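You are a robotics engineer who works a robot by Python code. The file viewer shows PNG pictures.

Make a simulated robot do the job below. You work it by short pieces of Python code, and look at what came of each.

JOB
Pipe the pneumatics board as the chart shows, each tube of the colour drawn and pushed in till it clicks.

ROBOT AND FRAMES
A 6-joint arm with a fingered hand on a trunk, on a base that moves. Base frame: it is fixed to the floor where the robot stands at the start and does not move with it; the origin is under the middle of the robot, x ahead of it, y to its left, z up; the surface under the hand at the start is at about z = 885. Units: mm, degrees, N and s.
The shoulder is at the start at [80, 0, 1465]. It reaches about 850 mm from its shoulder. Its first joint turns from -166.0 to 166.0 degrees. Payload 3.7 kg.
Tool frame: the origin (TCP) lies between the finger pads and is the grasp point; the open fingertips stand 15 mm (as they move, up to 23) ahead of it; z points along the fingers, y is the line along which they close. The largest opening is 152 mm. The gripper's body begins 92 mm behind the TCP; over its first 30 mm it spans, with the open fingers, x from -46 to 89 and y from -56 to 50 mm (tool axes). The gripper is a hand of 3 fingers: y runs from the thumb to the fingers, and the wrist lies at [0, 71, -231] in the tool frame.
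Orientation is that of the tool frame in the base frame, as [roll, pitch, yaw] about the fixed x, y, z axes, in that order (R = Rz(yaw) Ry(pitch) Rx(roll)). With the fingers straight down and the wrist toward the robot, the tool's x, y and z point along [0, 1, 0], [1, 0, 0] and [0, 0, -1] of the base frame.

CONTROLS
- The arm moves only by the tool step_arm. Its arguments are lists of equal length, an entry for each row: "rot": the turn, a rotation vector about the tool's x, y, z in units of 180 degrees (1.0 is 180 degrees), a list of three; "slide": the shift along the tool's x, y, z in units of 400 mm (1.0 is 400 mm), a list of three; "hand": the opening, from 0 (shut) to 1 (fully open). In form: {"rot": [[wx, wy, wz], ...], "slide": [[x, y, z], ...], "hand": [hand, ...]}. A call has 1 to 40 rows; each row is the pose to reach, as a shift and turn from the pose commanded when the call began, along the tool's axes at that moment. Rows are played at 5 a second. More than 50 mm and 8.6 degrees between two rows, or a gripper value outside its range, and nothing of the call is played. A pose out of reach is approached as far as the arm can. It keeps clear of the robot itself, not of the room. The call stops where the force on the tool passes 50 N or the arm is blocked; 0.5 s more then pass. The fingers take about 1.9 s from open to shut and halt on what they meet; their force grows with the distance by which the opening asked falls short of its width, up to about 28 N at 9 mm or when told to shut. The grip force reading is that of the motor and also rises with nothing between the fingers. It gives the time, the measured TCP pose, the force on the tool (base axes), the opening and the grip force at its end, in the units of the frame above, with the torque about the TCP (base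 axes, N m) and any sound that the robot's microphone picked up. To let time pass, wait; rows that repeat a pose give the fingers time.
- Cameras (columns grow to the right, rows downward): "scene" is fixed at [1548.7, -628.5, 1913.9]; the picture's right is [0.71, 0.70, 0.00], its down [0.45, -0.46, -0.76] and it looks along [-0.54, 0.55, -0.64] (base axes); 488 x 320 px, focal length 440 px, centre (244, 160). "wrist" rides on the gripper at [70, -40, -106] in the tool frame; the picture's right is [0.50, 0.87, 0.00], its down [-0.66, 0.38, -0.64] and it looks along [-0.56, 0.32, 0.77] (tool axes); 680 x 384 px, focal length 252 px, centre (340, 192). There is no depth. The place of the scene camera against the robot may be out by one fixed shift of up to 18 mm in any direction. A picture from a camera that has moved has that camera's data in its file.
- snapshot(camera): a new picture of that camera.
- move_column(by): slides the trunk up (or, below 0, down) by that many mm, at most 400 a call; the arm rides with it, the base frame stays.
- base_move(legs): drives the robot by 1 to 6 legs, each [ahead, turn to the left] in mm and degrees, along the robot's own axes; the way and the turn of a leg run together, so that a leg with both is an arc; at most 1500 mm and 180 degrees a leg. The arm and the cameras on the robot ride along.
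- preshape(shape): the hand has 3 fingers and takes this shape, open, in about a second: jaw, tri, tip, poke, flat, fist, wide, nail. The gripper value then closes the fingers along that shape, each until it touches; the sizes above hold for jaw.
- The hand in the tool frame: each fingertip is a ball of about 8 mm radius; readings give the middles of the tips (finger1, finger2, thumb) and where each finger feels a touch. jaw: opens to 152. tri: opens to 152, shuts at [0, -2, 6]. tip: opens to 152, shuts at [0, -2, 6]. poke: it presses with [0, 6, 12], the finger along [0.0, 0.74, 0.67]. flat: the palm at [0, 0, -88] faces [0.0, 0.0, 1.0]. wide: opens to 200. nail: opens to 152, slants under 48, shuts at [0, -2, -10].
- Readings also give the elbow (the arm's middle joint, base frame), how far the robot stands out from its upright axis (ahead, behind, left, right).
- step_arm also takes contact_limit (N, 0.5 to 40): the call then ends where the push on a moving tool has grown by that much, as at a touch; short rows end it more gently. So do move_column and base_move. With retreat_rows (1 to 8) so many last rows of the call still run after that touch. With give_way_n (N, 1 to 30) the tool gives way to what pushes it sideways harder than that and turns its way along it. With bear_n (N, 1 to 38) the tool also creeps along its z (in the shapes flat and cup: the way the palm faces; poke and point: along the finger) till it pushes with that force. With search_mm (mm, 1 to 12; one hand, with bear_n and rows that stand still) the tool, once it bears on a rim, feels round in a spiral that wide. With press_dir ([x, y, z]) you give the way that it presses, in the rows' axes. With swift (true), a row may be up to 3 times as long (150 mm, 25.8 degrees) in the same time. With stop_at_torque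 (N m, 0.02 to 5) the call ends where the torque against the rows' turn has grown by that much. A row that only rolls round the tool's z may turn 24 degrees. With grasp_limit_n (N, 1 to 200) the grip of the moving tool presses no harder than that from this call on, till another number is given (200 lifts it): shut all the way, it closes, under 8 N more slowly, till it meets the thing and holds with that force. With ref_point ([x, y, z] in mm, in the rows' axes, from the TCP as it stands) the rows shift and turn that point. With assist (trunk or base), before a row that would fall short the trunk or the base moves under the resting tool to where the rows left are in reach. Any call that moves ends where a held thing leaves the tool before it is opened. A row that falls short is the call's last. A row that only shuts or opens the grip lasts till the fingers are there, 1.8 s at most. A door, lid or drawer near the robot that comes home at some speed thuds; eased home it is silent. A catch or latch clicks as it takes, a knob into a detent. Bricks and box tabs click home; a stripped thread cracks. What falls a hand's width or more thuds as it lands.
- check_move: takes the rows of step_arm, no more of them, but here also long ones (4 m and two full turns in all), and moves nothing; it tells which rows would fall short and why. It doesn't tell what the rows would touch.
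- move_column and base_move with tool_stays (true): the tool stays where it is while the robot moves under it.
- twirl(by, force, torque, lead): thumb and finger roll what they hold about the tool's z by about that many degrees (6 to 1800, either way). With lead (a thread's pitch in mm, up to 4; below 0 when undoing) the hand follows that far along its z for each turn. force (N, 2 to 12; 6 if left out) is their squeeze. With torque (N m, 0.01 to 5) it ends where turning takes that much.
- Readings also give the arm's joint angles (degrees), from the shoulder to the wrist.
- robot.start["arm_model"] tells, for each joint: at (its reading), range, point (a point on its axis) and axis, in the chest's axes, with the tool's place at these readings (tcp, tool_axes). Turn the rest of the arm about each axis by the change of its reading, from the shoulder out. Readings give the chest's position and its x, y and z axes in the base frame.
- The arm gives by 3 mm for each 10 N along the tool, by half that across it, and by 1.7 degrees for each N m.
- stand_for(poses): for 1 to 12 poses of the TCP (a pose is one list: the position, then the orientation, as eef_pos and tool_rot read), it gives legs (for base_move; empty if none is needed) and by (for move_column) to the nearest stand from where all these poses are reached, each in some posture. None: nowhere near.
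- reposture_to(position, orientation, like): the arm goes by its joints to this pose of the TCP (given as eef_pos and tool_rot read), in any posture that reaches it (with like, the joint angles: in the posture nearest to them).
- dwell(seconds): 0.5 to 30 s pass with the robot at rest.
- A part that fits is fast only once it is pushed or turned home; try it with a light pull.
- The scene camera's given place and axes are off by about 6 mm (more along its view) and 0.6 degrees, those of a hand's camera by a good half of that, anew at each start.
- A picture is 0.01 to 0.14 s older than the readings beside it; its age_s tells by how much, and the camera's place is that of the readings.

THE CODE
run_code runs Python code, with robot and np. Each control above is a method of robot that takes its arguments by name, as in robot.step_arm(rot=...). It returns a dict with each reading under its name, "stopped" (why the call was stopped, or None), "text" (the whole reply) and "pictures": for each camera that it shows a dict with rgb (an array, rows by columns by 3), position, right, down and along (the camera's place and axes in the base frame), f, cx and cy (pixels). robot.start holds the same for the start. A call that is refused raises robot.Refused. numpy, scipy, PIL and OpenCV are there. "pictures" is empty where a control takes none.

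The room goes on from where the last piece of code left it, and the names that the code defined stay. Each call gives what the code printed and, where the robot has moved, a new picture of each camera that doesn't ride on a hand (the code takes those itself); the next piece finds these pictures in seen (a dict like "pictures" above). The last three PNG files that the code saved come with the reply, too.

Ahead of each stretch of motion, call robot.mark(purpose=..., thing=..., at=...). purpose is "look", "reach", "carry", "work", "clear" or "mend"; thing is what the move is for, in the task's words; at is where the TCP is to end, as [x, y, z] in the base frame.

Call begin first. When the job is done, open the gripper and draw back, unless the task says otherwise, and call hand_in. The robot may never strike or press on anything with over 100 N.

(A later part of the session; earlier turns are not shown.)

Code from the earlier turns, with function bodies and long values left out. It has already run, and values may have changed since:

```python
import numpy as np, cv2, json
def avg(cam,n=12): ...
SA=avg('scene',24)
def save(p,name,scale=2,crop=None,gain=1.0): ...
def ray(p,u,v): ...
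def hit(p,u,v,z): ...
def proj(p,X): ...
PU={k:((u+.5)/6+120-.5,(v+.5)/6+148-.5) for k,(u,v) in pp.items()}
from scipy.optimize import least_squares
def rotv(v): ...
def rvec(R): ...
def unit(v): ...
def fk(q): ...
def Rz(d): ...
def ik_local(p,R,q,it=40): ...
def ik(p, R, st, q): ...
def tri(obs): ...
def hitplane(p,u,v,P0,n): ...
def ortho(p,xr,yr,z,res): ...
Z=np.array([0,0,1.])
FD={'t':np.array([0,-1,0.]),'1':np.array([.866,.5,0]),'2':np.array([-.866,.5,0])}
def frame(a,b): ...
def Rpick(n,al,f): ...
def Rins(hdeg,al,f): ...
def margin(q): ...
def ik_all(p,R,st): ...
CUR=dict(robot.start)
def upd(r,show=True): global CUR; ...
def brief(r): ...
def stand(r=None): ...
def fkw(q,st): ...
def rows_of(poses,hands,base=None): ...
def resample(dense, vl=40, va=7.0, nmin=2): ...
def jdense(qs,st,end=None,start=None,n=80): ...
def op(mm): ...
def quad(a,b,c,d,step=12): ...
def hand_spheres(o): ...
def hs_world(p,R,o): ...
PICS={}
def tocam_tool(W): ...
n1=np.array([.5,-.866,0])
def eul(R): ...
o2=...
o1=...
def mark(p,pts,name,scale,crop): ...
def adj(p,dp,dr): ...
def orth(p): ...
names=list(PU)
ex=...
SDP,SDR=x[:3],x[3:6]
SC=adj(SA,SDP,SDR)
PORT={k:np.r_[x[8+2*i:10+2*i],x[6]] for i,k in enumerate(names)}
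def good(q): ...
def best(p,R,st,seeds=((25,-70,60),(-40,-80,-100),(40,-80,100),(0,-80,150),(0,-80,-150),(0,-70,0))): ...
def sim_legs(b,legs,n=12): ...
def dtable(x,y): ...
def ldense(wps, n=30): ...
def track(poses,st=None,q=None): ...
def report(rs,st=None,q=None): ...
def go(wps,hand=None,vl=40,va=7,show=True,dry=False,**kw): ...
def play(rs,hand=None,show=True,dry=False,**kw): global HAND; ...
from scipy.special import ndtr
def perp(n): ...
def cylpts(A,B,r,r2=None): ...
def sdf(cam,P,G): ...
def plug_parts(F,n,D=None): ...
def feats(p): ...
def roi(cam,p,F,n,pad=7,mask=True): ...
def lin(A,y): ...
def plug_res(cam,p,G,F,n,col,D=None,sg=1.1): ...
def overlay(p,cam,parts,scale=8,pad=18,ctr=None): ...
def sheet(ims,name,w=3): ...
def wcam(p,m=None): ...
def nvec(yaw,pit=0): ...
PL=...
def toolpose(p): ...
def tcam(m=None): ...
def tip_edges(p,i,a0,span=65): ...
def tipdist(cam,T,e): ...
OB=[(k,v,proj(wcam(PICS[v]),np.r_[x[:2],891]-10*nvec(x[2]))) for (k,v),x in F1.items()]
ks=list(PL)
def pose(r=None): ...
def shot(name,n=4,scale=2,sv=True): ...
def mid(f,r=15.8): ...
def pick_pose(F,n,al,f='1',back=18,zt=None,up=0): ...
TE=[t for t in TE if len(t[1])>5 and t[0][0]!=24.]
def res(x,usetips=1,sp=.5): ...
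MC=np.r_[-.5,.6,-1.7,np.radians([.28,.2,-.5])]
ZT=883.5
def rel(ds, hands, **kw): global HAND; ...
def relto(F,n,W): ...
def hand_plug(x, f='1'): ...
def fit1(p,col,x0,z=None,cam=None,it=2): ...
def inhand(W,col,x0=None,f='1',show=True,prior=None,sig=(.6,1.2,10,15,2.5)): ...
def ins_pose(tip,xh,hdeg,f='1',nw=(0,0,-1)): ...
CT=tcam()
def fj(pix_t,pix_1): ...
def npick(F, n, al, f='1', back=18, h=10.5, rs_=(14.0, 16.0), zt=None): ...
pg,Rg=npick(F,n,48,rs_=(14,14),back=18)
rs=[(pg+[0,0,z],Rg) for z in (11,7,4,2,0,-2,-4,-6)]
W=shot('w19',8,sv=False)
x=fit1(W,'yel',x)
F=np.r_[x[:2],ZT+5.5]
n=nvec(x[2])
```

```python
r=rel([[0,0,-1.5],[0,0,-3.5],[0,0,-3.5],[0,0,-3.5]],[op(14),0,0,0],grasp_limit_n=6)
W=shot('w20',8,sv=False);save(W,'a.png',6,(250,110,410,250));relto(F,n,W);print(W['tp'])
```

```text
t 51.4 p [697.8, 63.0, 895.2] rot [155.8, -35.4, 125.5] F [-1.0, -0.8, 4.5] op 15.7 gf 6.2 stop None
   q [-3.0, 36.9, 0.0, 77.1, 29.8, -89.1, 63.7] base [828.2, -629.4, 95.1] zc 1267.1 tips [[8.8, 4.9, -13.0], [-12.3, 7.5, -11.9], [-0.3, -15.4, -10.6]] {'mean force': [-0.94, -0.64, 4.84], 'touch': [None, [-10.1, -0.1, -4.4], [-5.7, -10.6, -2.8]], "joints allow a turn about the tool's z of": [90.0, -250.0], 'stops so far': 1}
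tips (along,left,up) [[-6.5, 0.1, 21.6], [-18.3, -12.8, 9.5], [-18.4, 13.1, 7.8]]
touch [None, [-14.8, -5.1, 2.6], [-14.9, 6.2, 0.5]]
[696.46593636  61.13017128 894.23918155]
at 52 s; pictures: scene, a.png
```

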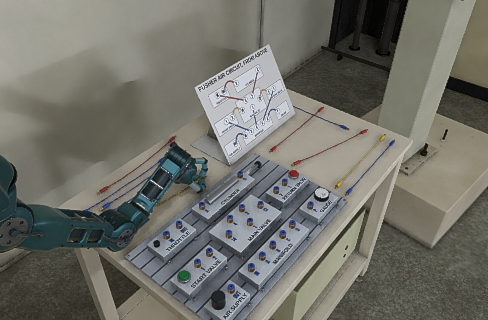

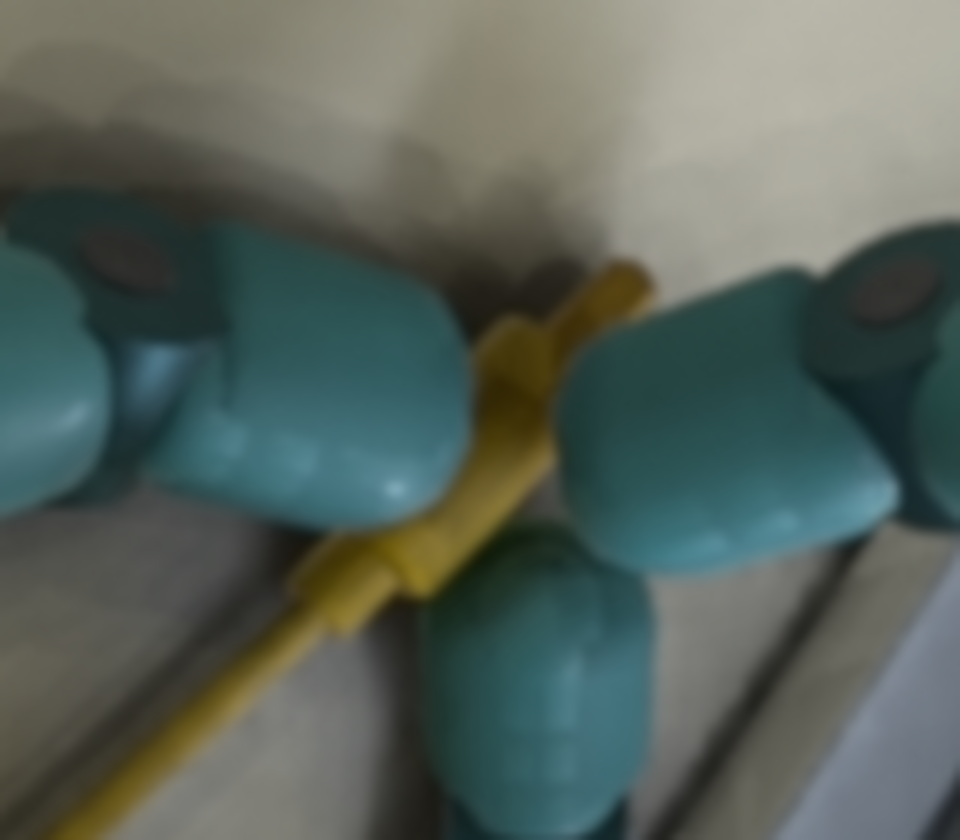

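```python
robot.mark(purpose='mend',thing='yellow tube',at=pg.tolist())
p0,R0=pose()
pg,Rg=npick(F,n,56,rs_=(14,14),back=20,h=10.5)
pm,Rm=npick(F,n,52,rs_=(14,14),back=19.5,h=15.5)
rs=[(p0+[0,0,3],R0),(pm,Rm)]+[(pg+[0,0,z],Rg) for z in (4.5,3,1.5,0,-1.5,-3,-4.5)]
r=play(rs[:3],op(21))
W=shot('w21',8,sv=False)
x=fit1(W,'yel',x);print(x,W['tp'],pg);F=np.r_[x[:2],ZT+5.5];n=nvec(x[2]);relto(F,n,W)
pg,Rg=npick(F,n,56,rs_=(14,14),back=20,h=10.5)
r=play([(pg+[0,0,z],Rg) for z in (2.5,1,-.5,-2,-3.5,-5,-6.5)],contact_limit=6)
W=shot('w22',8,sv=False)
x=fit1(W,'yel',x);print(x,W['tp'],pg);F=np.r_[x[:2],ZT+5.5];n=nvec(x[2]);relto(F,n,W)
sheet([overlay(W,wcam(W),plug_parts(F,n))],'a.png')
```

```text
rows 3 err 0.0 margin 21.0 J4min 71.0 |J6|min 89.0 dq 4 elbow z 1015 chart 91 qend [ -3.  42.   0.  71.  31. -94.  68.]
t 52.6 p [697.8, 59.4, 891.9] rot [161.4, -28.9, 122.1] F [0.0, 0.4, 1.6] op 20.2 gf 0.1 stop None
   q [-2.5, 42.0, 0.0, 70.2, 31.3, -93.9, 67.3] base [828.2, -629.4, 95.1] zc 1266.3 tips [[11.9, 7.0, -12.8], [-13.9, 7.5, -12.1], [0.2, -18.8, -9.8]] {'touch': [None, [-38.3, 16.0, -9.5], [-3.4, -43.3, -8.9]], "joints allow a turn about the tool's z of": [100.0, -250.0], 'stops so far': 1}
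[698.43281374  66.14073109  87.1942597 ] [698.31796258  58.33803329 891.61785602] [696.25946311  57.87338813 889.62388848]
tips (along,left,up) [[-3.5, -0.4, 20.9], [-21.5, -13.7, 8.0], [-20.9, 16.1, 5.6]]
touch [None, [-34.1, -33.2, -3.5], [-33.1, 35.6, -3.7]]
rows 7 err 0.0 margin 21.0 J4min 69.0 |J6|min 93.0 dq 0 elbow z 1034 chart 93 qend [ -2.  41.   0.  69.  31. -93.  67.]
t 54.3 p [697.6, 58.3, 891.3] rot [161.5, -29.1, 121.9] F [0.5, 0.8, 1.7] op 19.9 gf 0.2 stop stopped in row 6: the force on the tool changed by as much as was asked; the commanded pose now lies on the row's line, as far along as the tool got
   q [-2.5, 41.8, 0.0, 70.5, 31.4, -94.0, 67.4] base [828.2, -629.4, 95.1] zc 1266.8 tips [[11.9, 7.0, -12.8], [-13.9, 7.5, -12.1], [-0.2, -19.5, -10.9]] {'touch': [None, [-38.0, 16.8, -9.1], [-3.8, -42.5, -8.0]], "joints allow a turn about the tool's z of": [100.0, -250.0], 'stops so far': 1, 'stopped in row 6': "the force on the tool changed by as much as was asked; the commanded pose now lies on the row's line, as far along as the tool got"}
[696.38556224  66.79332967  87.61897393] [695.99385761  57.55365229 891.31586418] [698.01160354  57.54611073 889.62388848]
tips (along,left,up) [[-4.9, -0.2, 20.6], [-23.0, -13.3, 7.7], [-23.4, 16.9, 5.8]]
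touch [None, [-34.9, -33.3, -3.9], [-33.8, 35.1, -4.7]]
at 54 s; pictures: scene, a.png
```

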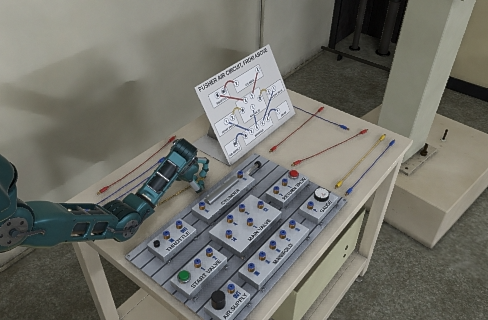

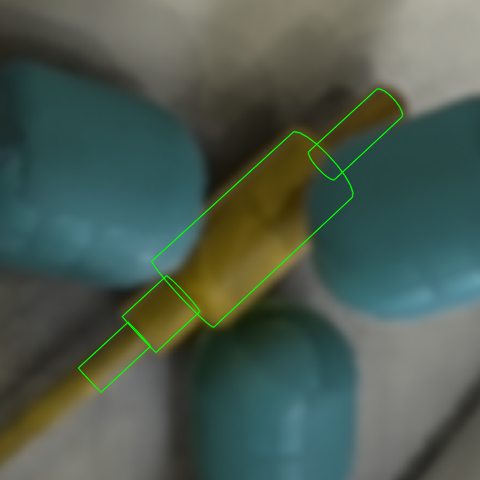

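```python
s=2.5*n+1.0*np.cross(n,Z)
r=rel([s+[0,0,-1.5],s+[0,0,-3],s+[0,0,-4],s+[0,0,-4],s+[0,0,-4]],[op(21),op(21),0,0,0],grasp_limit_n=6)
W=shot('w23',8,sv=False);save(W,'a.png',6,(250,110,410,250));relto(F,n,W);print(W['tp'])
```

```text
t 56.0 p [698.4, 60.6, 890.2] rot [160.9, -29.0, 122.2] F [-0.1, -0.5, 7.7] op 10.1 gf 5.8 stop None
   q [-2.5, 42.4, 0.0, 69.2, 31.1, -93.3, 66.8] base [828.2, -629.4, 95.1] zc 1266.5 tips [[6.6, 3.7, -11.6], [-13.3, 7.6, -9.2], [0.0, -14.2, -8.2]] {'mean force': [0.22, -0.96, 7.44], 'touch': [[1.8, 0.2, -4.7], [-36.1, 15.8, -7.9], [-4.6, -8.6, -3.1]], "joints allow a turn about the tool's z of": [100.0, -250.0], 'stops so far': 1}
tips (along,left,up) [[-7.9, -2.3, 16.2], [-19.3, -15.6, 5.7], [-18.0, 9.9, 5.1]]
touch [[-8.9, -1.7, 7.1], [-31.7, -34.0, -4.1], [-16.2, 2.7, 0.2]]
[698.56189577  59.07613972 891.31051995]
at 56 s; pictures: scene, a.png
```

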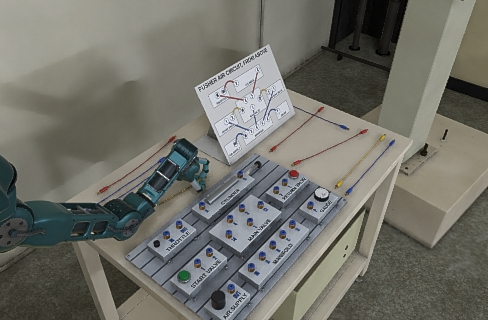

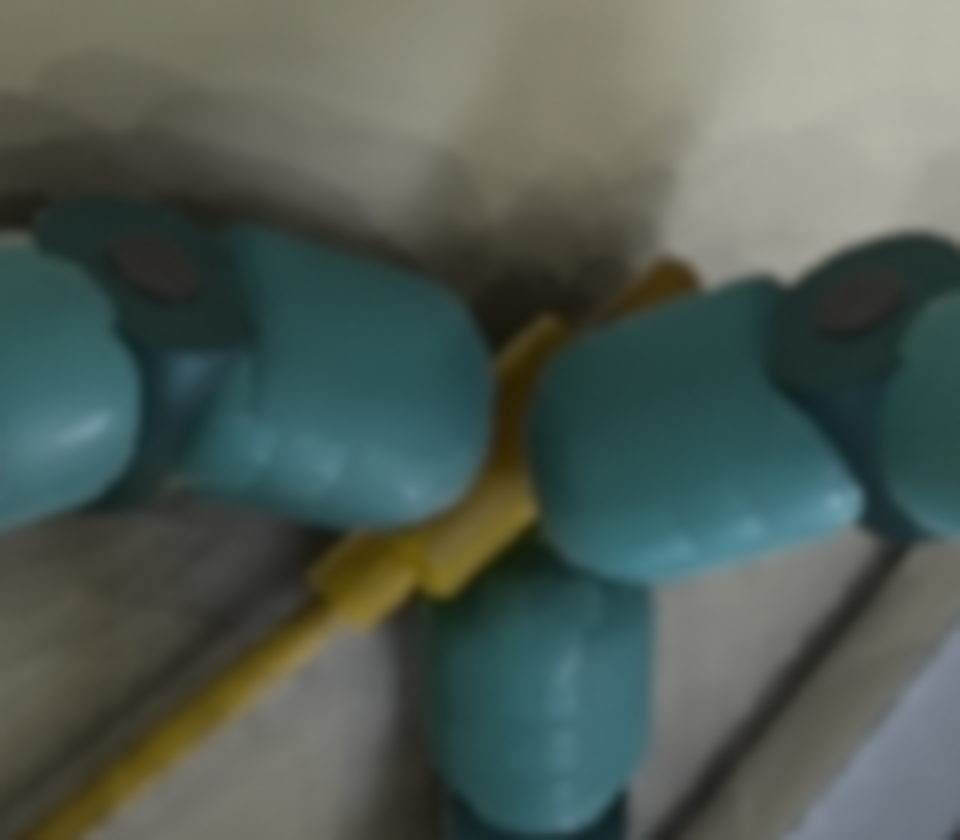

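```python
robot.mark(purpose='carry',thing='yellow tube',at=PORT['st2'].tolist())
r=rel([[0,0,3],[0,0,7],[0,0,13],[0,0,21],[0,0,30],[0,0,36]],[0]*6)
W=shot('w24',8,sv=False);save(W,'b.png',6,(250,110,410,250))
def hand_plug(x,f='1',z0=-10.):
    d=FD[f];e=np.cross(Z,d);al,yw=np.radians(x[3:5])
    n0=np.cos(al)*Z+np.sin(al)*d;u=-np.sin(al)*Z+np.cos(al)*d;n=n0*np.cos(yw)+e*np.sin(yw)
    return -7*d+z0*Z+e*x[0]+u*x[1]+n*x[2],n
xh=inhand(W,'yel',prior=[0,-4,18,52,0],sig=(.6,2,10,15,2.5))
```

```text
t 57.6 p [697.4, 60.1, 924.5] rot [161.2, -29.1, 122.1] F [0.1, -0.3, -0.5] op 9.1 gf 4.3 stop None
   q [-2.4, 43.9, 0.0, 73.5, 31.7, -98.3, 69.8] base [828.2, -629.4, 95.1] zc 1265.3 tips [[8.5, 5.0, -11.4], [-13.3, 7.6, -9.2], [0.1, -13.5, -9.4]] {'touch': [[4.2, 1.2, -2.8], [-9.8, 0.0, -3.8], [-5.8, -9.1, -4.9]], "joints allow a turn about the tool's z of": [100.0, -50.0], 'stops so far': 1}
in hand [-0.2 -4.3 18.8 48.6  0.1] sd [0.5 0.7 0.2 1.4 1. ] tip [11.6  6.5 13.6]
at 58 s; pictures: scene, b.png, a.png
```

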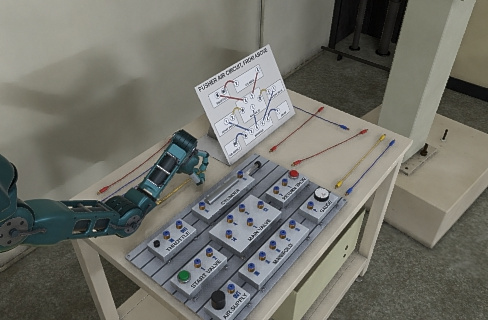

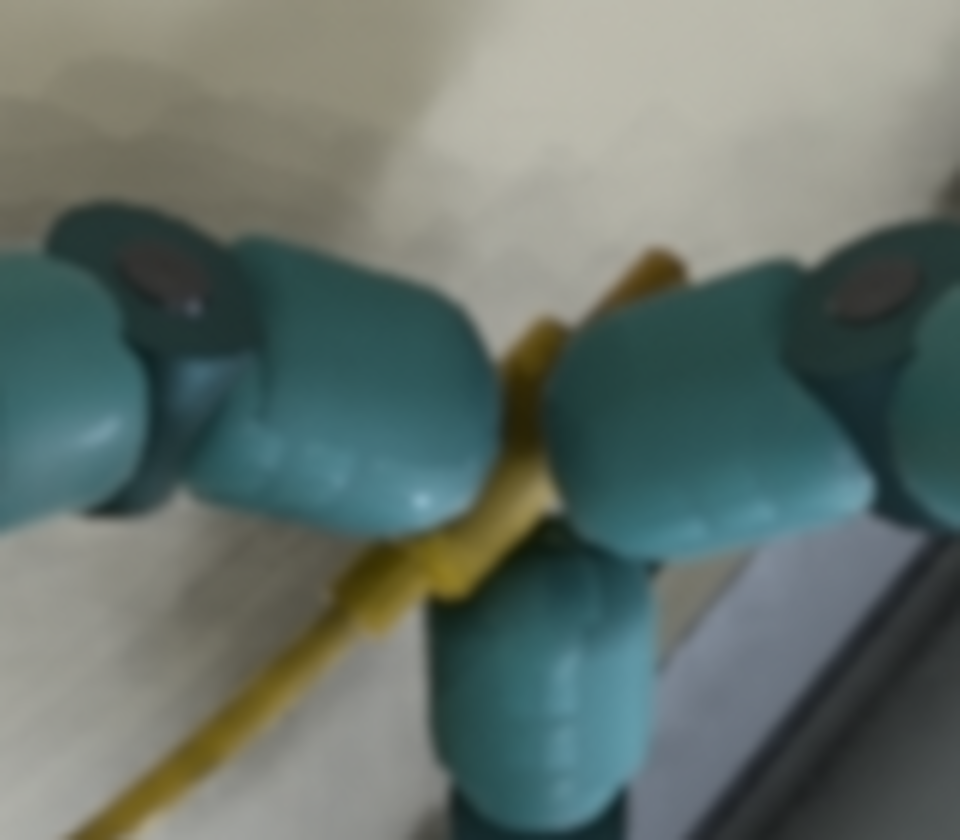

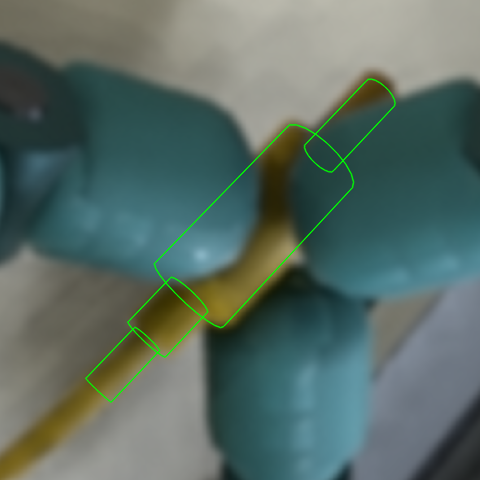

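```python
def contacts(xh,f='1'):
    Fh,nh=hand_plug(xh,f);e=np.cross(Z,FD[f]);e=unit(e-nh*(e@nh));u=np.cross(e,nh);E=np.c_[nh,e,u]
    print(' tips(along,lat,up)',((np.array(CUR['fingertips'])-Fh)@E).round(1).tolist(),'touch',[None if t is None else ((np.array(t)-Fh)@E).round(1).tolist() for t in CUR.get('touch',[])])
contacts(xh)
r=rel([[0,-1,3],[0,-3,7],[0,-5,12],[0,-7,17],[0,-9,22],[0,-10,25]],[0]*6,grasp_limit_n=20)
W=shot('w25',8,sv=False);save(W,'b.png',6,(250,110,410,250))
xh=inhand(W,'yel',prior=[0,-4,18,45,0],sig=(.6,2,10,15,2.5));contacts(xh)
```

```text
tips(along,lat,up) [[-7.1, 0.3, 16.5], [-18.8, 13.4, 3.2], [-18.1, -11.5, 4.1]] touch [[-5.6, -0.9, 6.3], [-15.8, 5.1, -1.3], [-17.3, -4.8, -1.2]]
t 59.3 p [697.1, 51.3, 948.2] rot [161.2, -29.1, 122.1] F [0.7, 0.6, 0.3] op 7.9 gf 14.2 stop None
   q [-2.6, 44.1, 0.0, 78.9, 32.1, -103.0, 72.9] base [828.2, -629.4, 95.1] zc 1265.3 tips [[5.4, 3.1, -13.1], [-13.3, 7.6, -9.2], [-0.2, -12.9, -9.8]] {'touch': [[-1.4, -0.4, -6.7], [-10.0, 0.2, -3.1], [-4.9, -8.8, -3.6]], "joints allow a turn about the tool's z of": [100.0, -20.0], 'stops so far': 1}
in hand [ 0.7 -4.4 19.7 44.7 -1.4] sd [0.5 0.7 0.3 1.2 0.8] tip [10.6  6.  15.6]
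 tips(along,lat,up) [[-12.6, -0.6, 16.0], [-20.0, 12.5, 3.3], [-19.0, -11.8, 4.5]] touch [[-13.4, -0.2, 6.0], [-16.0, 4.5, -1.6], [-16.2, -5.8, -1.3]]
at 59 s; pictures: scene, b.png, a.png
```

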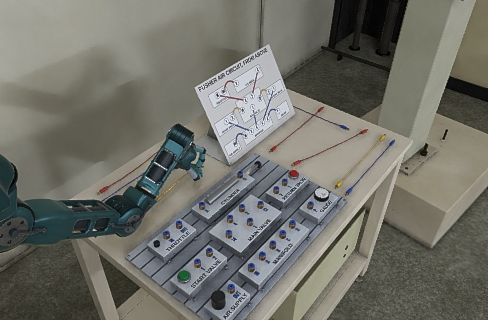

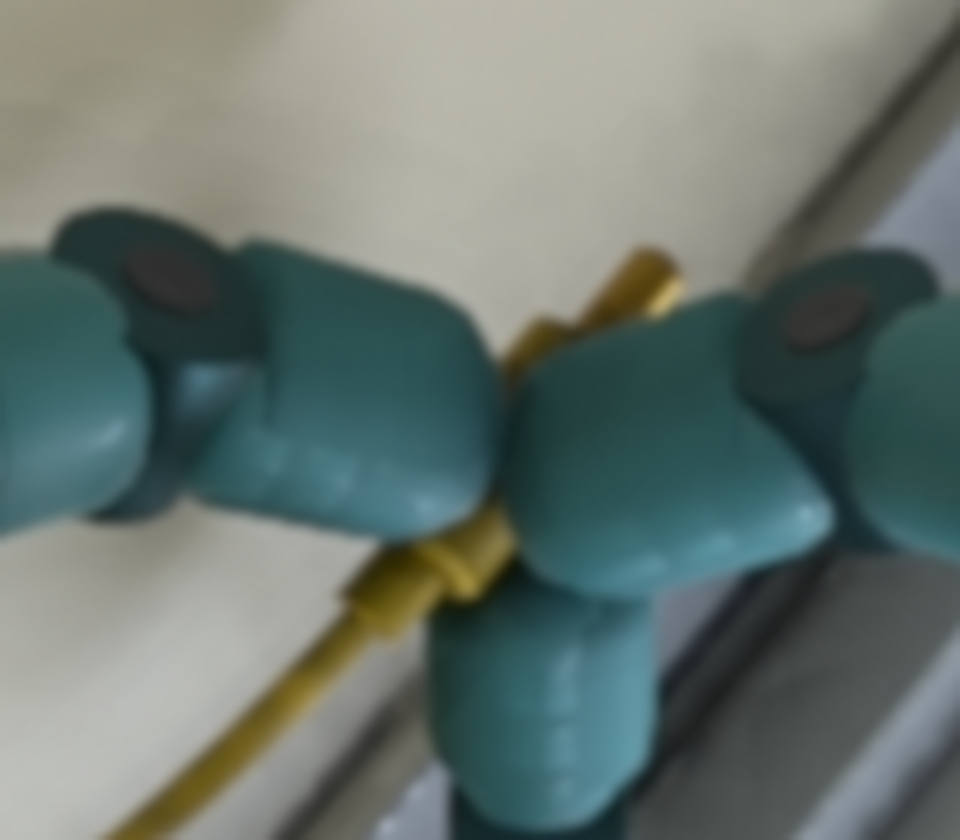

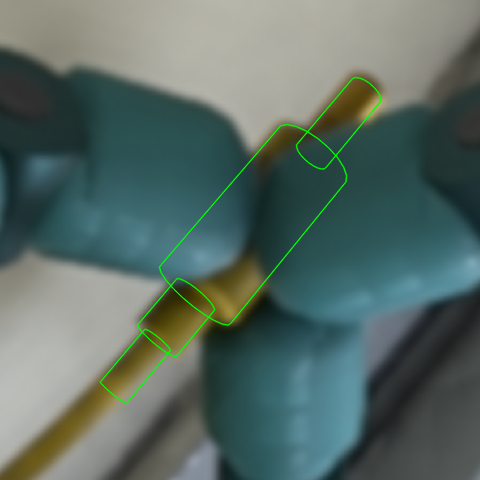

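```python
st=stand()
for zc in (1265,1310,1350,1400):
  for h in (150,165,180,195):
    p1,R1=ins_pose(PORT['st2']-[0,0,12],xh,h);q=best(p1,R1,st[:3]+(zc,))
    p2,R2=ins_pose(PORT['st2']+[0,0,40],xh,h);q2=best(p2,R2,st[:3]+(zc,))
    print(zc,h,None if q is None else (q.round(),round(fkw(q,st[:3]+(zc,))[2][2,2])),None if q2 is None else q2.round())
```

```text
1265 150 None None
1265 165 (array([ 51.,  27.,   0.,  96.,  71., -96., 164.]), 978) None
1265 180 (array([  49.,   35.,    0.,   81.,   75., -105.,  154.]), 1007) [  49.   39.    0.   86.   78. -107.  163.]
1265 195 None None
1310 150 (array([ 52.,  17.,   0., 103.,  63., -83., 166.]), 993) None
1310 165 (array([ 51.,  25.,   0.,  90.,  70., -93., 156.]), 1015) [ 51.  28.   0.  96.  71. -96. 165.]
1310 180 (array([  49.,   33.,    0.,   75.,   73., -102.,  146.]), 1044) [  49.   36.    0.   82.   76. -105.  156.]
1310 195 None None
1350 150 (array([ 52.,  14.,   0.,  97.,  64., -80., 158.]), 1028) None
1350 165 (array([ 51.,  23.,   0.,  84.,  70., -90., 149.]), 1050) [ 51.  25.   0.  92.  70. -94. 158.]
1350 180 (array([  49.,   32.,    0.,   68.,   72., -100.,  138.]), 1080) [  49.   34.    0.   77.   74. -103.  148.]
1350 195 (array([  46.,   43.,    0.,   48.,   70., -108.,  125.]), 1124) None
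1400 150 (array([ 52.,  13.,   0.,  88.,  66., -75., 149.]), 1076) [ 52.  15.   0.  97.  64. -80. 159.]
1400 165 (array([ 51.,  23.,   0.,  74.,  70., -87., 139.]), 1098) [ 51.  23.   0.  84.  70. -90. 149.]
1400 180 (array([ 49.,  33.,   0.,  56.,  70., -96., 128.]), 1133) [  49.   32.    0.   68.   72. -100.  139.]
1400 195 None [  46.   43.    0.   48.   70. -108.  126.]
at 59 s; pictures: none, as the robot has not moved
```

```python
r=upd(robot.move_column(by=125))
W=shot('w26',8,sv=False);xh=inhand(W,'yel',xh,prior=[0,-4,18,45,0],sig=(.6,2,10,15,2.5),show=False);contacts(xh)
S=avg('scene',8);save(S,'b.png',6,(70,80,270,270))
st=stand()
for z in (1080,1150,1220):
  for h in range(150,300,15):
    p2,R2=ins_pose([880,-130,z],xh,h);q2=best(p2,R2,st)
    if q2 is not None: print(z,h,q2.round())
```

```text
t 61.5 p [698.1, 51.5, 1071.4] rot [161.2, -29.1, 122.1] F [0.5, -0.7, 0.6] op 8.3 gf 14.7 stop None
   q [-2.5, 44.1, 0.0, 78.8, 32.1, -102.9, 72.9] base [828.2, -629.4, 95.1] zc 1390.4 tips [[5.9, 4.8, -12.5], [-11.9, 7.6, -9.3], [0.2, -13.5, -10.9]] {'touch': [[1.5, 0.1, -6.2], [-9.0, 0.3, -4.4], [-3.6, -7.7, -6.3]], 'stops so far': 1}
in hand [ 0.2 -2.4 19.5 41.4 -1.6] sd [0.5 0.7 0.3 1.  0.7] tip [10.8  5.5 15.2]
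 tips(along,lat,up) [[-11.8, 1.2, 15.0], [-19.0, 12.3, 2.3], [-19.6, -12.0, 3.3]] touch [[-11.1, -0.7, 6.2], [-15.9, 4.6, -1.8], [-16.6, -5.0, 0.0]]
1080 195 [  36.   37.    0.   85.   75. -108.  158.]
1150 150 [  38.   27.    0.  127.   50.  -96. -162.]
1220 150 [  38.   38.    0.  129.   52. -104. -152.]
1220 165 [  40.   42.    0.  117.   65. -104. -161.]
at 63 s; pictures: scene, b.png
```

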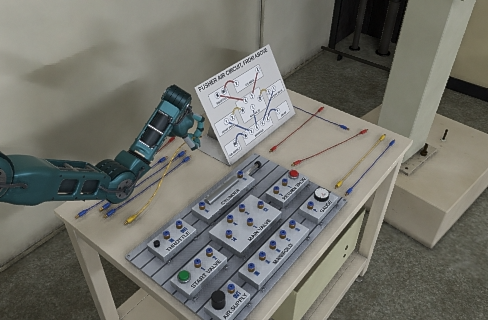

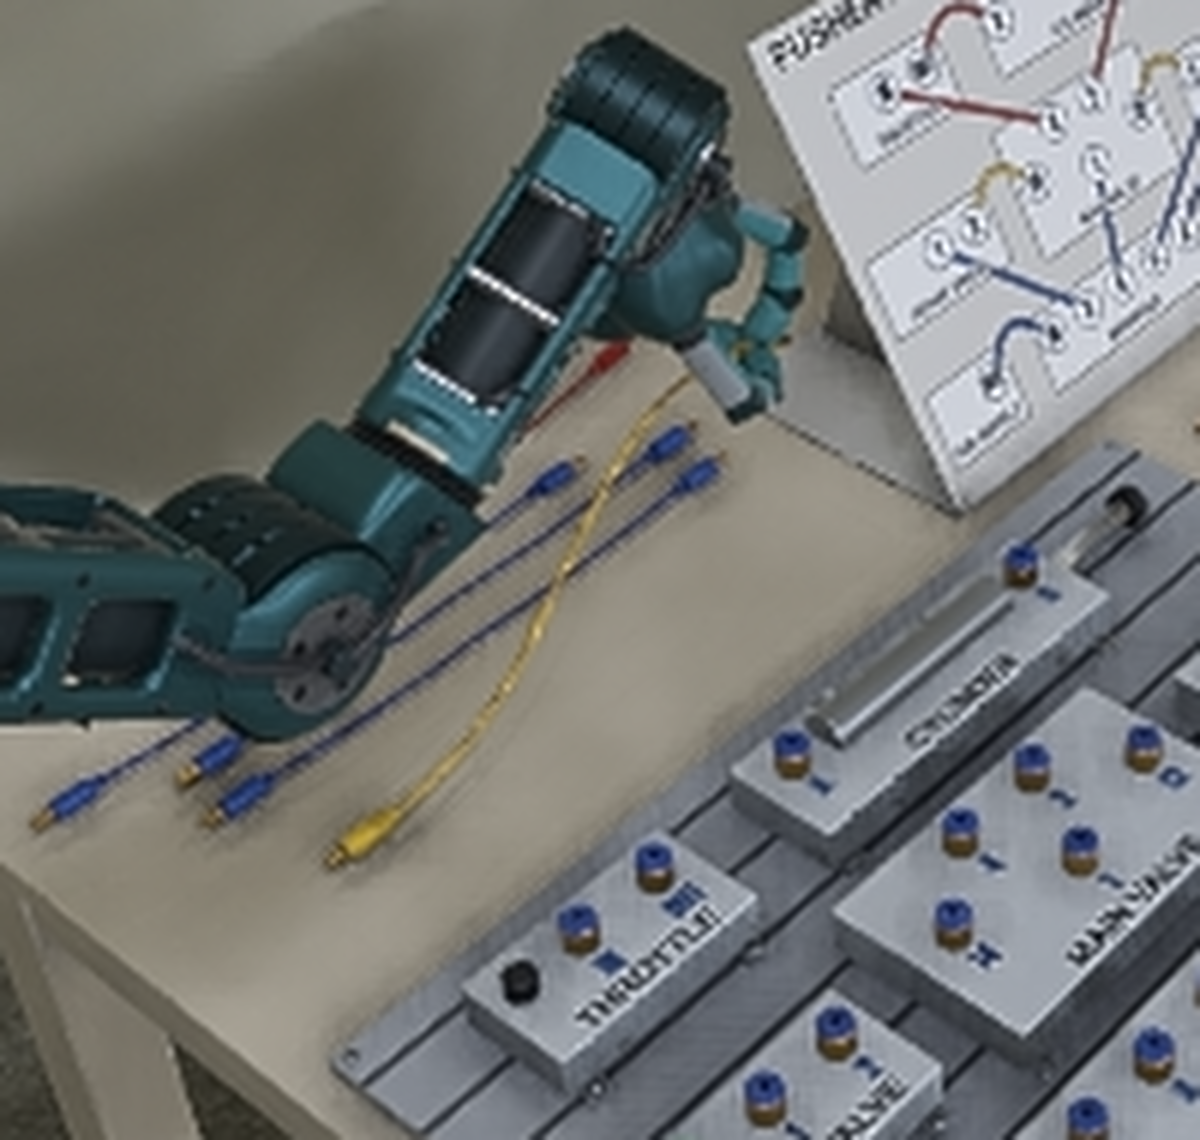

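```python
def jgo(p1,R1,mids=(),hand=None,vl=35,va=6.5,dry=False,q1=None,xh=None,**kw):
    st=stand();q0=np.array(CUR['joint angles'],float)
    if q1 is None: q1=best(p1,R1,st)
    qs=[q0]+[q0+(q1-q0)*s+np.array(dq,float) for s,dq in mids]+[q1]
    D,Q=jdense(qs,st,end=(p1,R1));rs=resample(D,vl,va)
    if dry:
        for p,R in rs[::2]: print(p.round(),(R@hand_plug(xh)[1]).round(2) if xh is not None else '',R[:,2].round(2),(hs_world(p,R,20)[0][:,2]-hs_world(p,R,20)[1]).min().round())
    return play(rs,hand,True,dry,**kw)
p1,R1=ins_pose(PORT['st2']+[0,0,35],xh,176)
rs=jgo(p1,R1,mids=[(.55,[0,5,0,0,0,0,0])],dry=True,xh=xh)
```

```text
[ 712.   50. 1072.] [ 0.06  0.96 -0.27] [ 0.03  0.54 -0.84] 1054.0
[ 760.   45. 1066.] [ 0.2   0.91 -0.36] [ 0.04  0.46 -0.89] 1047.0
[ 805.   34. 1059.] [ 0.31  0.83 -0.46] [ 0.02  0.38 -0.93] 1040.0
[ 845.   17. 1051.] [ 0.38  0.73 -0.57] [-0.02  0.29 -0.96] 1032.0
[ 880.   -3. 1044.] [ 0.42  0.61 -0.68] [-0.09  0.22 -0.97] 1026.0
[ 911.  -26. 1039.] [ 0.41  0.48 -0.78] [-0.19  0.15 -0.97] 1022.0
[ 934.  -54. 1029.] [ 0.36  0.34 -0.87] [-0.29  0.1  -0.95] 1011.0
[ 950.  -84. 1017.] [ 0.27  0.21 -0.94] [-0.42  0.06 -0.91] 997.0
[ 960. -116. 1006.] [ 0.15  0.1  -0.98] [-0.54  0.04 -0.84] 983.0
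[ 965. -142.  999.] [ 0.02  0.01 -1.  ] [-0.64  0.04 -0.76] 974.0
rows 20 err 0.0 margin 12.0 J4min 78.0 |J6|min 98.0 dq 4 elbow z 1108 chart 138 qend [ 49.  29.   0.  78.  69. -98. 144.]
at 63 s; pictures: none, as the robot has not moved
```

```python
r=play(rs)
W=shot('w27',8);xh=inhand(W,'yel',xh,prior=[0,-3,19,43,0],sig=(.6,2,10,15,2.5),show=False);contacts(xh)
S=avg('scene',8);save(S,'b.png',6,(70,130,290,320))
uv=proj(wcam(W),PORT['st2']);print(uv);save(W,'a.png',8,(int(uv[0])-60,int(uv[1])-50,int(uv[0])+60,int(uv[1])+50))
```

```text
rows 20 err 0.0 margin 12.0 J4min 78.0 |J6|min 98.0 dq 4 elbow z 1108 chart 138 qend [ 49.  29.   0.  78.  69. -98. 144.]
t 67.3 p [964.6, -144.0, 996.9] rot [-157.6, 36.0, 31.4] F [-0.1, 0.9, 0.9] op 9.0 gf 13.2 stop None
   q [48.8, 29.3, 0.0, 76.4, 69.2, -97.9, 143.2] base [828.2, -629.4, 95.1] zc 1390.4 tips [[6.0, 4.5, -10.7], [-12.1, 6.8, -10.8], [-0.2, -12.9, -11.3]] {'touch': [[3.3, 2.2, -6.4], [-9.9, 0.2, -4.9], [-4.0, -7.8, -8.2]], "joints allow a turn about the tool's z of": [30.0, -40.0], 'stops so far': 1}
in hand [ 0.1 -1.3 19.2 41.4 -0.4] sd [0.5 0.7 0.3 1.1 0.8] tip [11.   6.2 14.3]
 tips(along,lat,up) [[-10.2, 0.9, 12.6], [-20.0, 11.8, 1.8], [-19.9, -11.2, 2.5]] touch [[-9.3, 0.2, 7.2], [-16.4, 5.0, -3.1], [-18.1, -4.9, -0.1]]
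[389.60720932 119.84509658]
at 68 s; pictures: scene, w27.png, b.png, a.png
```

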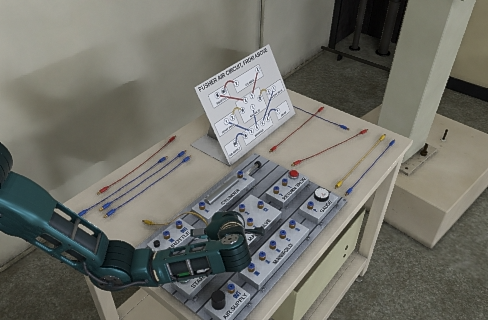

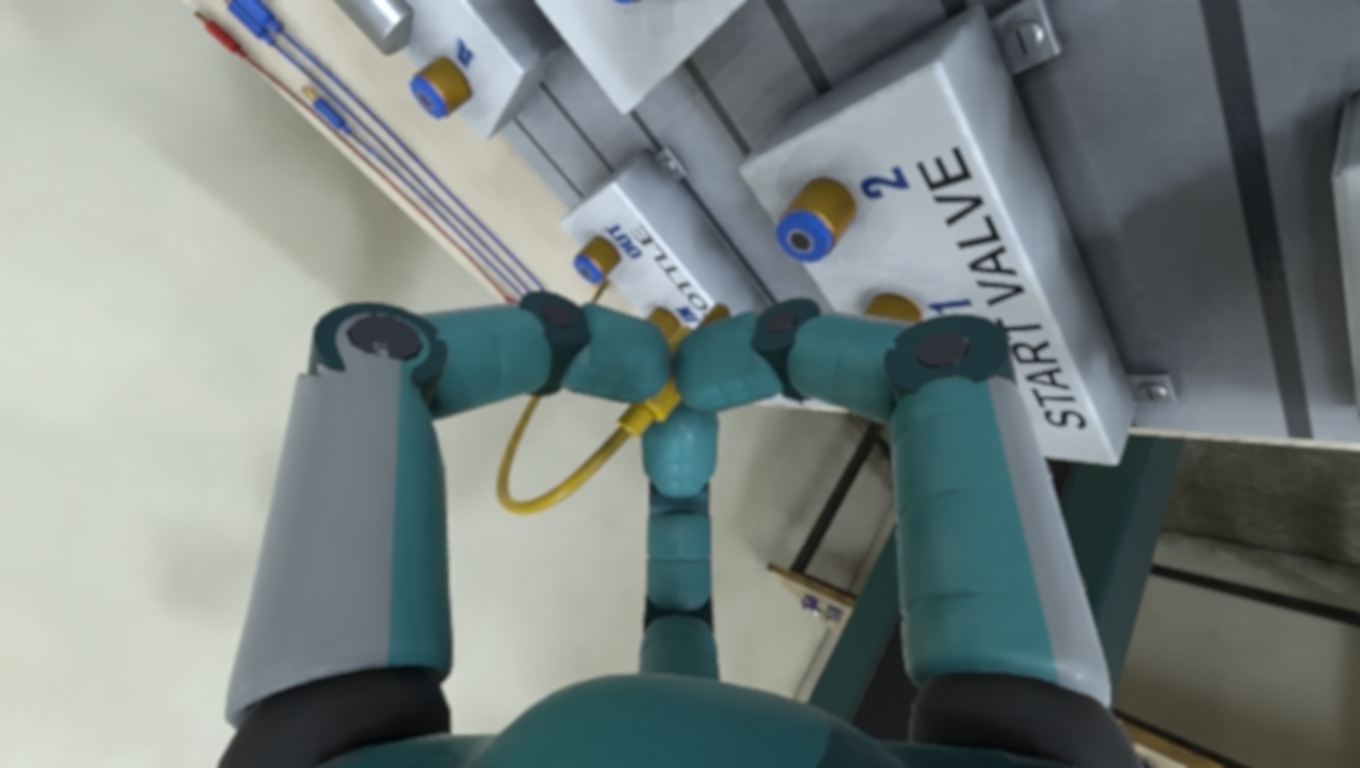

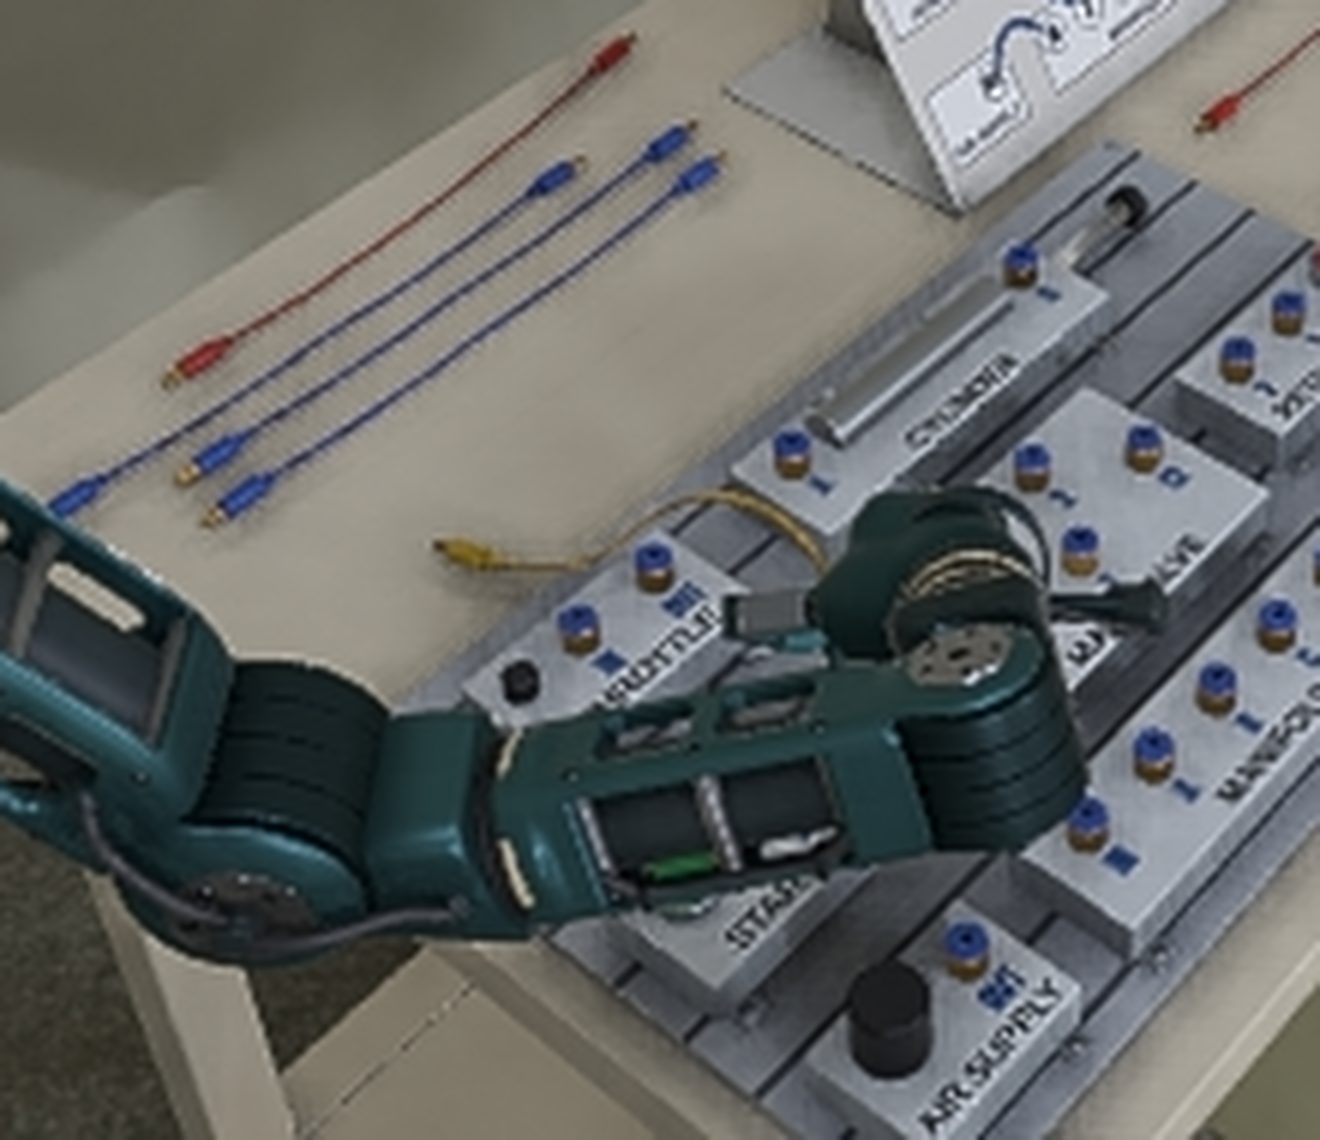

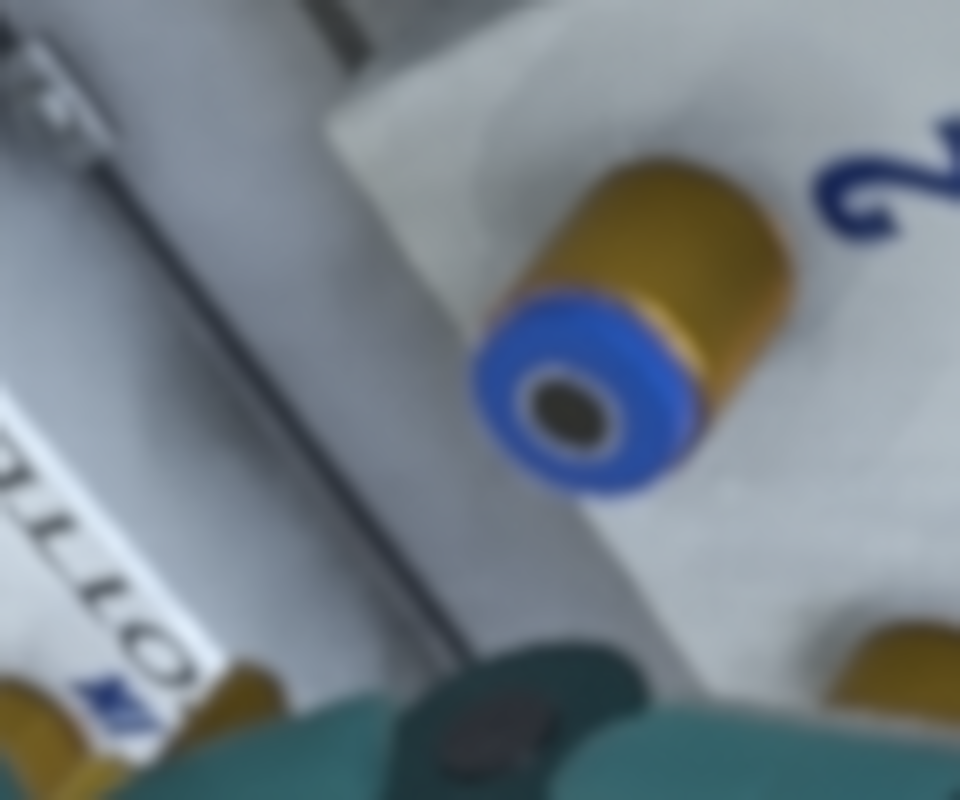

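```python
PD=dict(rc=7.6,hc=4.,rb=8.3,hb=16.,rh=3.2)
def port_parts(P,D=None):
    D=D or PD
    return cylpts(P-Z*D['hc'],P,D['rc']),cylpts(P-Z*(D['hc']+D['hb']),P-Z*D['hc'],D['rb']),cylpts(P-Z*.01,P,D['rh'])
def port_roi(cam,p,P,pad):
    Q=np.vstack(port_parts(P)[:2]);uv=proj(cam,Q);H,Wd=p['rgb'].shape[:2]
    lo=np.maximum(uv.min(0)-pad,0).astype(int);hi=np.minimum(uv.max(0)+pad,[Wd,H]).astype(int)
    U,V=np.meshgrid(np.arange(lo[0],hi[0]),np.arange(lo[1],hi[1]));G=np.c_[U.ravel(),V.ravel()]
    if len(G)==0: return G,0
    G=G[sdf(cam,Q,G+.5)<pad];k=~feats(p)['teal'][G[:,1],G[:,0]]
    return G[k],k.mean()
def port_res(cam,p,G,P,D=None,sg=1.4):
    co,br,ho=[ndtr(-sdf(cam,Q,G+.5)/sg) for Q in port_parts(P,D)]
    br=br*(1-co);co=co*(1-ho);f=feats(p);A=np.c_[np.ones(len(G)),co,br,ho]
    return lin(A,f['blue'][G[:,1],G[:,0]])
def port_fit(p,P,cam=None,sg=1.4,coarse=True):
    cam=cam or wcam(p);P=np.array(P,float);x=P[:2].copy()
    for s,pad in ([(5,14),(2.5,6)] if coarse else [])+[(sg,3)]:
        G,fr=port_roi(cam,p,np.r_[x,P[2]],pad)
        if len(G)<25: return None,0,9
        so=least_squares(lambda x:port_res(cam,p,G,np.r_[x,P[2]],sg=s),x,method='lm');x=so.x
    y=feats(p)['blue'][G[:,1],G[:,0]]
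    return np.r_[x,P[2]],fr,np.std(so.fun)/np.std(y)
W=PICS['w27'];cam=wcam(W)
for z in (934,938,942):
    P=hit(cam,400.3,120.9,z);G,_=port_roi(cam,W,P,4);kk=list(PD)
    so=least_squares(lambda y:port_res(cam,W,G,np.r_[y[:2],z],dict(zip(kk,y[2:7])),y[7]),np.r_[P[:2],[PD[k] for k in kk],1.4]);print(z,so.x.round(2))
for k,uv,o in [('thOUT',(588,270),('w2',o2)),('cyA',(427,100),('w2',o2))]:
    print(k,tri([(cam,uv[0]/2,uv[1]/2),(wcam(PICS['w2']),*np.array(o2[k])/2),(wcam(PICS['w1']),*np.array(o1[k])/2)]))
```

```text
934 [ 962.52 -153.57    8.9     3.88    8.95   15.57    4.71    1.57]
938 [ 966.4  -151.03    8.58    3.74    8.67   15.01    4.54    1.57]
942 [ 970.29 -148.5     8.26    3.6     8.38   14.46    4.38    1.57]
thOUT (array([ 835.55413572, -141.29240474,  938.11396353]), [array([ 0.3, -3.4]), array([-0.2, -0.1]), array([0.4, 1.4])])
cyA (array([824.9350499 , -44.82144911, 940.55367081]), [array([-0.2, -2.9]), array([-0.4, -0.2]), array([0.2, 1.2])])
at 68 s; pictures: none, as the robot has not moved
```

```python
PD=dict(rc=8.4,hc=3.7,rb=8.5,hb=15.,rh=4.4)
for k in PORT: PORT[k]=PORT[k]+[3,-2,0];PORT[k][2]=939
POB=[]
def collect(v,ims=None,maxd=520,tol=8):
    p=PICS[v];cam=wcam(p)
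    for k,P in PORT.items():
        d=P-cam['position']
        if d@cam['along']<40 or np.linalg.norm(d)>maxd or -d[2]/np.linalg.norm(d)<.25: continue
        uv=proj(cam,P)
        if not(12<uv[0]<668 and 12<uv[1]<372): continue
        G,fr=port_roi(cam,p,P,3)
        if fr<.6: continue
        try: X,fr,rr=port_fit(p,P,cam,sg=1.55)
        except Exception as e: continue
        if X is None or fr<.8 or rr>.5 or np.linalg.norm(proj(cam,X)-uv)>tol*252/np.linalg.norm(d)+2: continue
        POB.append((k,v,proj(cam,X),np.linalg.norm(d)))
        if ims is not None: ims.append(cv2.resize(overlay(p,cam,port_parts(X),pad=4),(120,120),interpolation=cv2.INTER_AREA))
ims=[]
for v in ['w1','w2','w4','w5','w16','w17','w18','w26','w27']: collect(v,ims)
print([(k,v) for k,v,_,_ in POB]);sheet(ims,'a.png',10)
def bundle():
    global MC,SDP,SDR,SC
    vs=sorted({o[1] for o in POB}|{o[1] for o in OB});nP=len(names)
    scene_pl={k:ex[k][0][1:] for k in ('R1','B1','B3','R2','R3')}
    def res(x):
        m=x[:6];S=adj(SA,x[6:9],x[9:12]);zp,zt=x[12:14];P=np.c_[x[14:14+2*nP].reshape(-1,2),np.full(nP,zp)]
        L=x[14+2*nP:14+2*nP+2*len(ks)].reshape(-1,2);dv=x[14+2*nP+2*len(ks):].reshape(-1,3)
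        cams={v:wcam(PICS[v],m) for v in vs}
        o=[m[:3]/3,m[3:]/.006,x[6:9]/12,x[9:12]/.01,dv.ravel()/.8,[(zt-889.3)/.7]]
        o.append(((proj(S,P)-np.array([PU[k] for k in names])-.5)/.3).ravel())
        for k,v,uv,d in POB: o.append((proj(cams[v],P[names.index(k)]-dv[vs.index(v)])-uv)/(.4 if d<260 else .7))
        for k,v,uv in OB: o.append((proj(cams[v],np.r_[L[ks.index(k)],zt]-dv[vs.index(v)])-uv)/.35)
        for k,uv in scene_pl.items(): o.append((proj(S,np.r_[L[ks.index(k)],zt]+22*nvec(PL[k][1][2]))-uv)/.6)
        o.append((proj(S,[524,580.3,1149.3])-[269,44.3])/1.5)
        for T,e in TE:o.append(.5*(tipdist(tcam(m),T,e)-8.8)/1.5)
        return np.concatenate(o)
    x0=np.r_[MC,SDP,SDR,PORT['m1'][2],889,np.concatenate([PORT[k][:2] for k in names]),np.concatenate([PL[k][1][:2] for k in ks]),np.zeros(3*len(vs))]
    so=least_squares(res,x0,x_scale='jac',loss='soft_l1',f_scale=1.5);x=so.x
    print('MC',x[:3].round(2),np.degrees(x[3:6]).round(2),'scene',x[6:9].round(1),np.degrees(x[9:12]).round(2),'z',x[12:14].round(1),'rms',np.sqrt(np.mean(so.fun**2)).round(2))
    MC=x[:6];SDP=x[6:9];SDR=x[9:12];SC=adj(SA,SDP,SDR)
    for i,k in enumerate(names): PORT[k]=np.r_[x[14+2*i:16+2*i],x[12]]
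    print({k:v[:2].round(1).tolist() for k,v in PORT.items()});print(dict(zip(vs,x[14+2*nP+2*len(ks):].reshape(-1,3).round(1).tolist())))
bundle()
```

```text
[('re2', 'w2'), ('re1', 'w2'), ('cyB', 'w5'), ('cyB', 'w16'), ('m2', 'w17'), ('m1', 'w17'), ('cyA', 'w26'), ('m2', 'w26'), ('m12', 'w26'), ('m1', 'w26'), ('mB', 'w26'), ('mC', 'w26'), ('mD', 'w26'), ('thOUT', 'w27'), ('cyA', 'w27'), ('st2', 'w27')]
MC [-0.32  0.87 -1.64] [ 0.21  0.24 -0.37] scene [12.3 -1.3  0.2] [ 0.22 -0.72  0.02] z [942.2 889.3] rms 0.44
{'thIN': [840.1, -194.6], 'thOUT': [834.7, -144.6], 'cyA': [824.8, -47.1], 'cyB': [806.8, 136.5], 'm4': [923.3, -23.9], 'm2': [917.6, 32.6], 'm12': [948.7, 82.7], 'm1': [973.3, 10.1], 'm14': [962.9, -66.3], 'st1': [975.4, -195.1], 'st2': [970.8, -149.0], 're2': [939.6, 165.6], 're1': [934.9, 212.1], 'gP': [1057.6, 190.3], 'mIN': [1086.8, -103.4], 'mA': [1082.2, -54.6], 'mB': [1077.2, -6.5], 'mC': [1072.2, 42.7], 'mD': [1067.4, 91.0], 'aOUT': [1095.0, -185.6]}
{'w0': [-0.0, 0.2, -0.2], 'w1': [0.2, -0.4, 0.8], 'w16': [0.1, 0.1, 0.2], 'w17': [0.1, -0.1, 0.2], 'w2': [0.1, 0.1, -0.7], 'w26': [-0.4, 0.4, -0.7], 'w27': [0.1, -0.1, -0.2], 'w4': [0.1, -1.2, -0.1], 'w5': [-0.6, -0.9, 0.3], 'w6': [-0.2, 1.4, -0.1], 'w7': [0.6, 0.4, 0.8]}
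at 68 s; pictures: a.png
```

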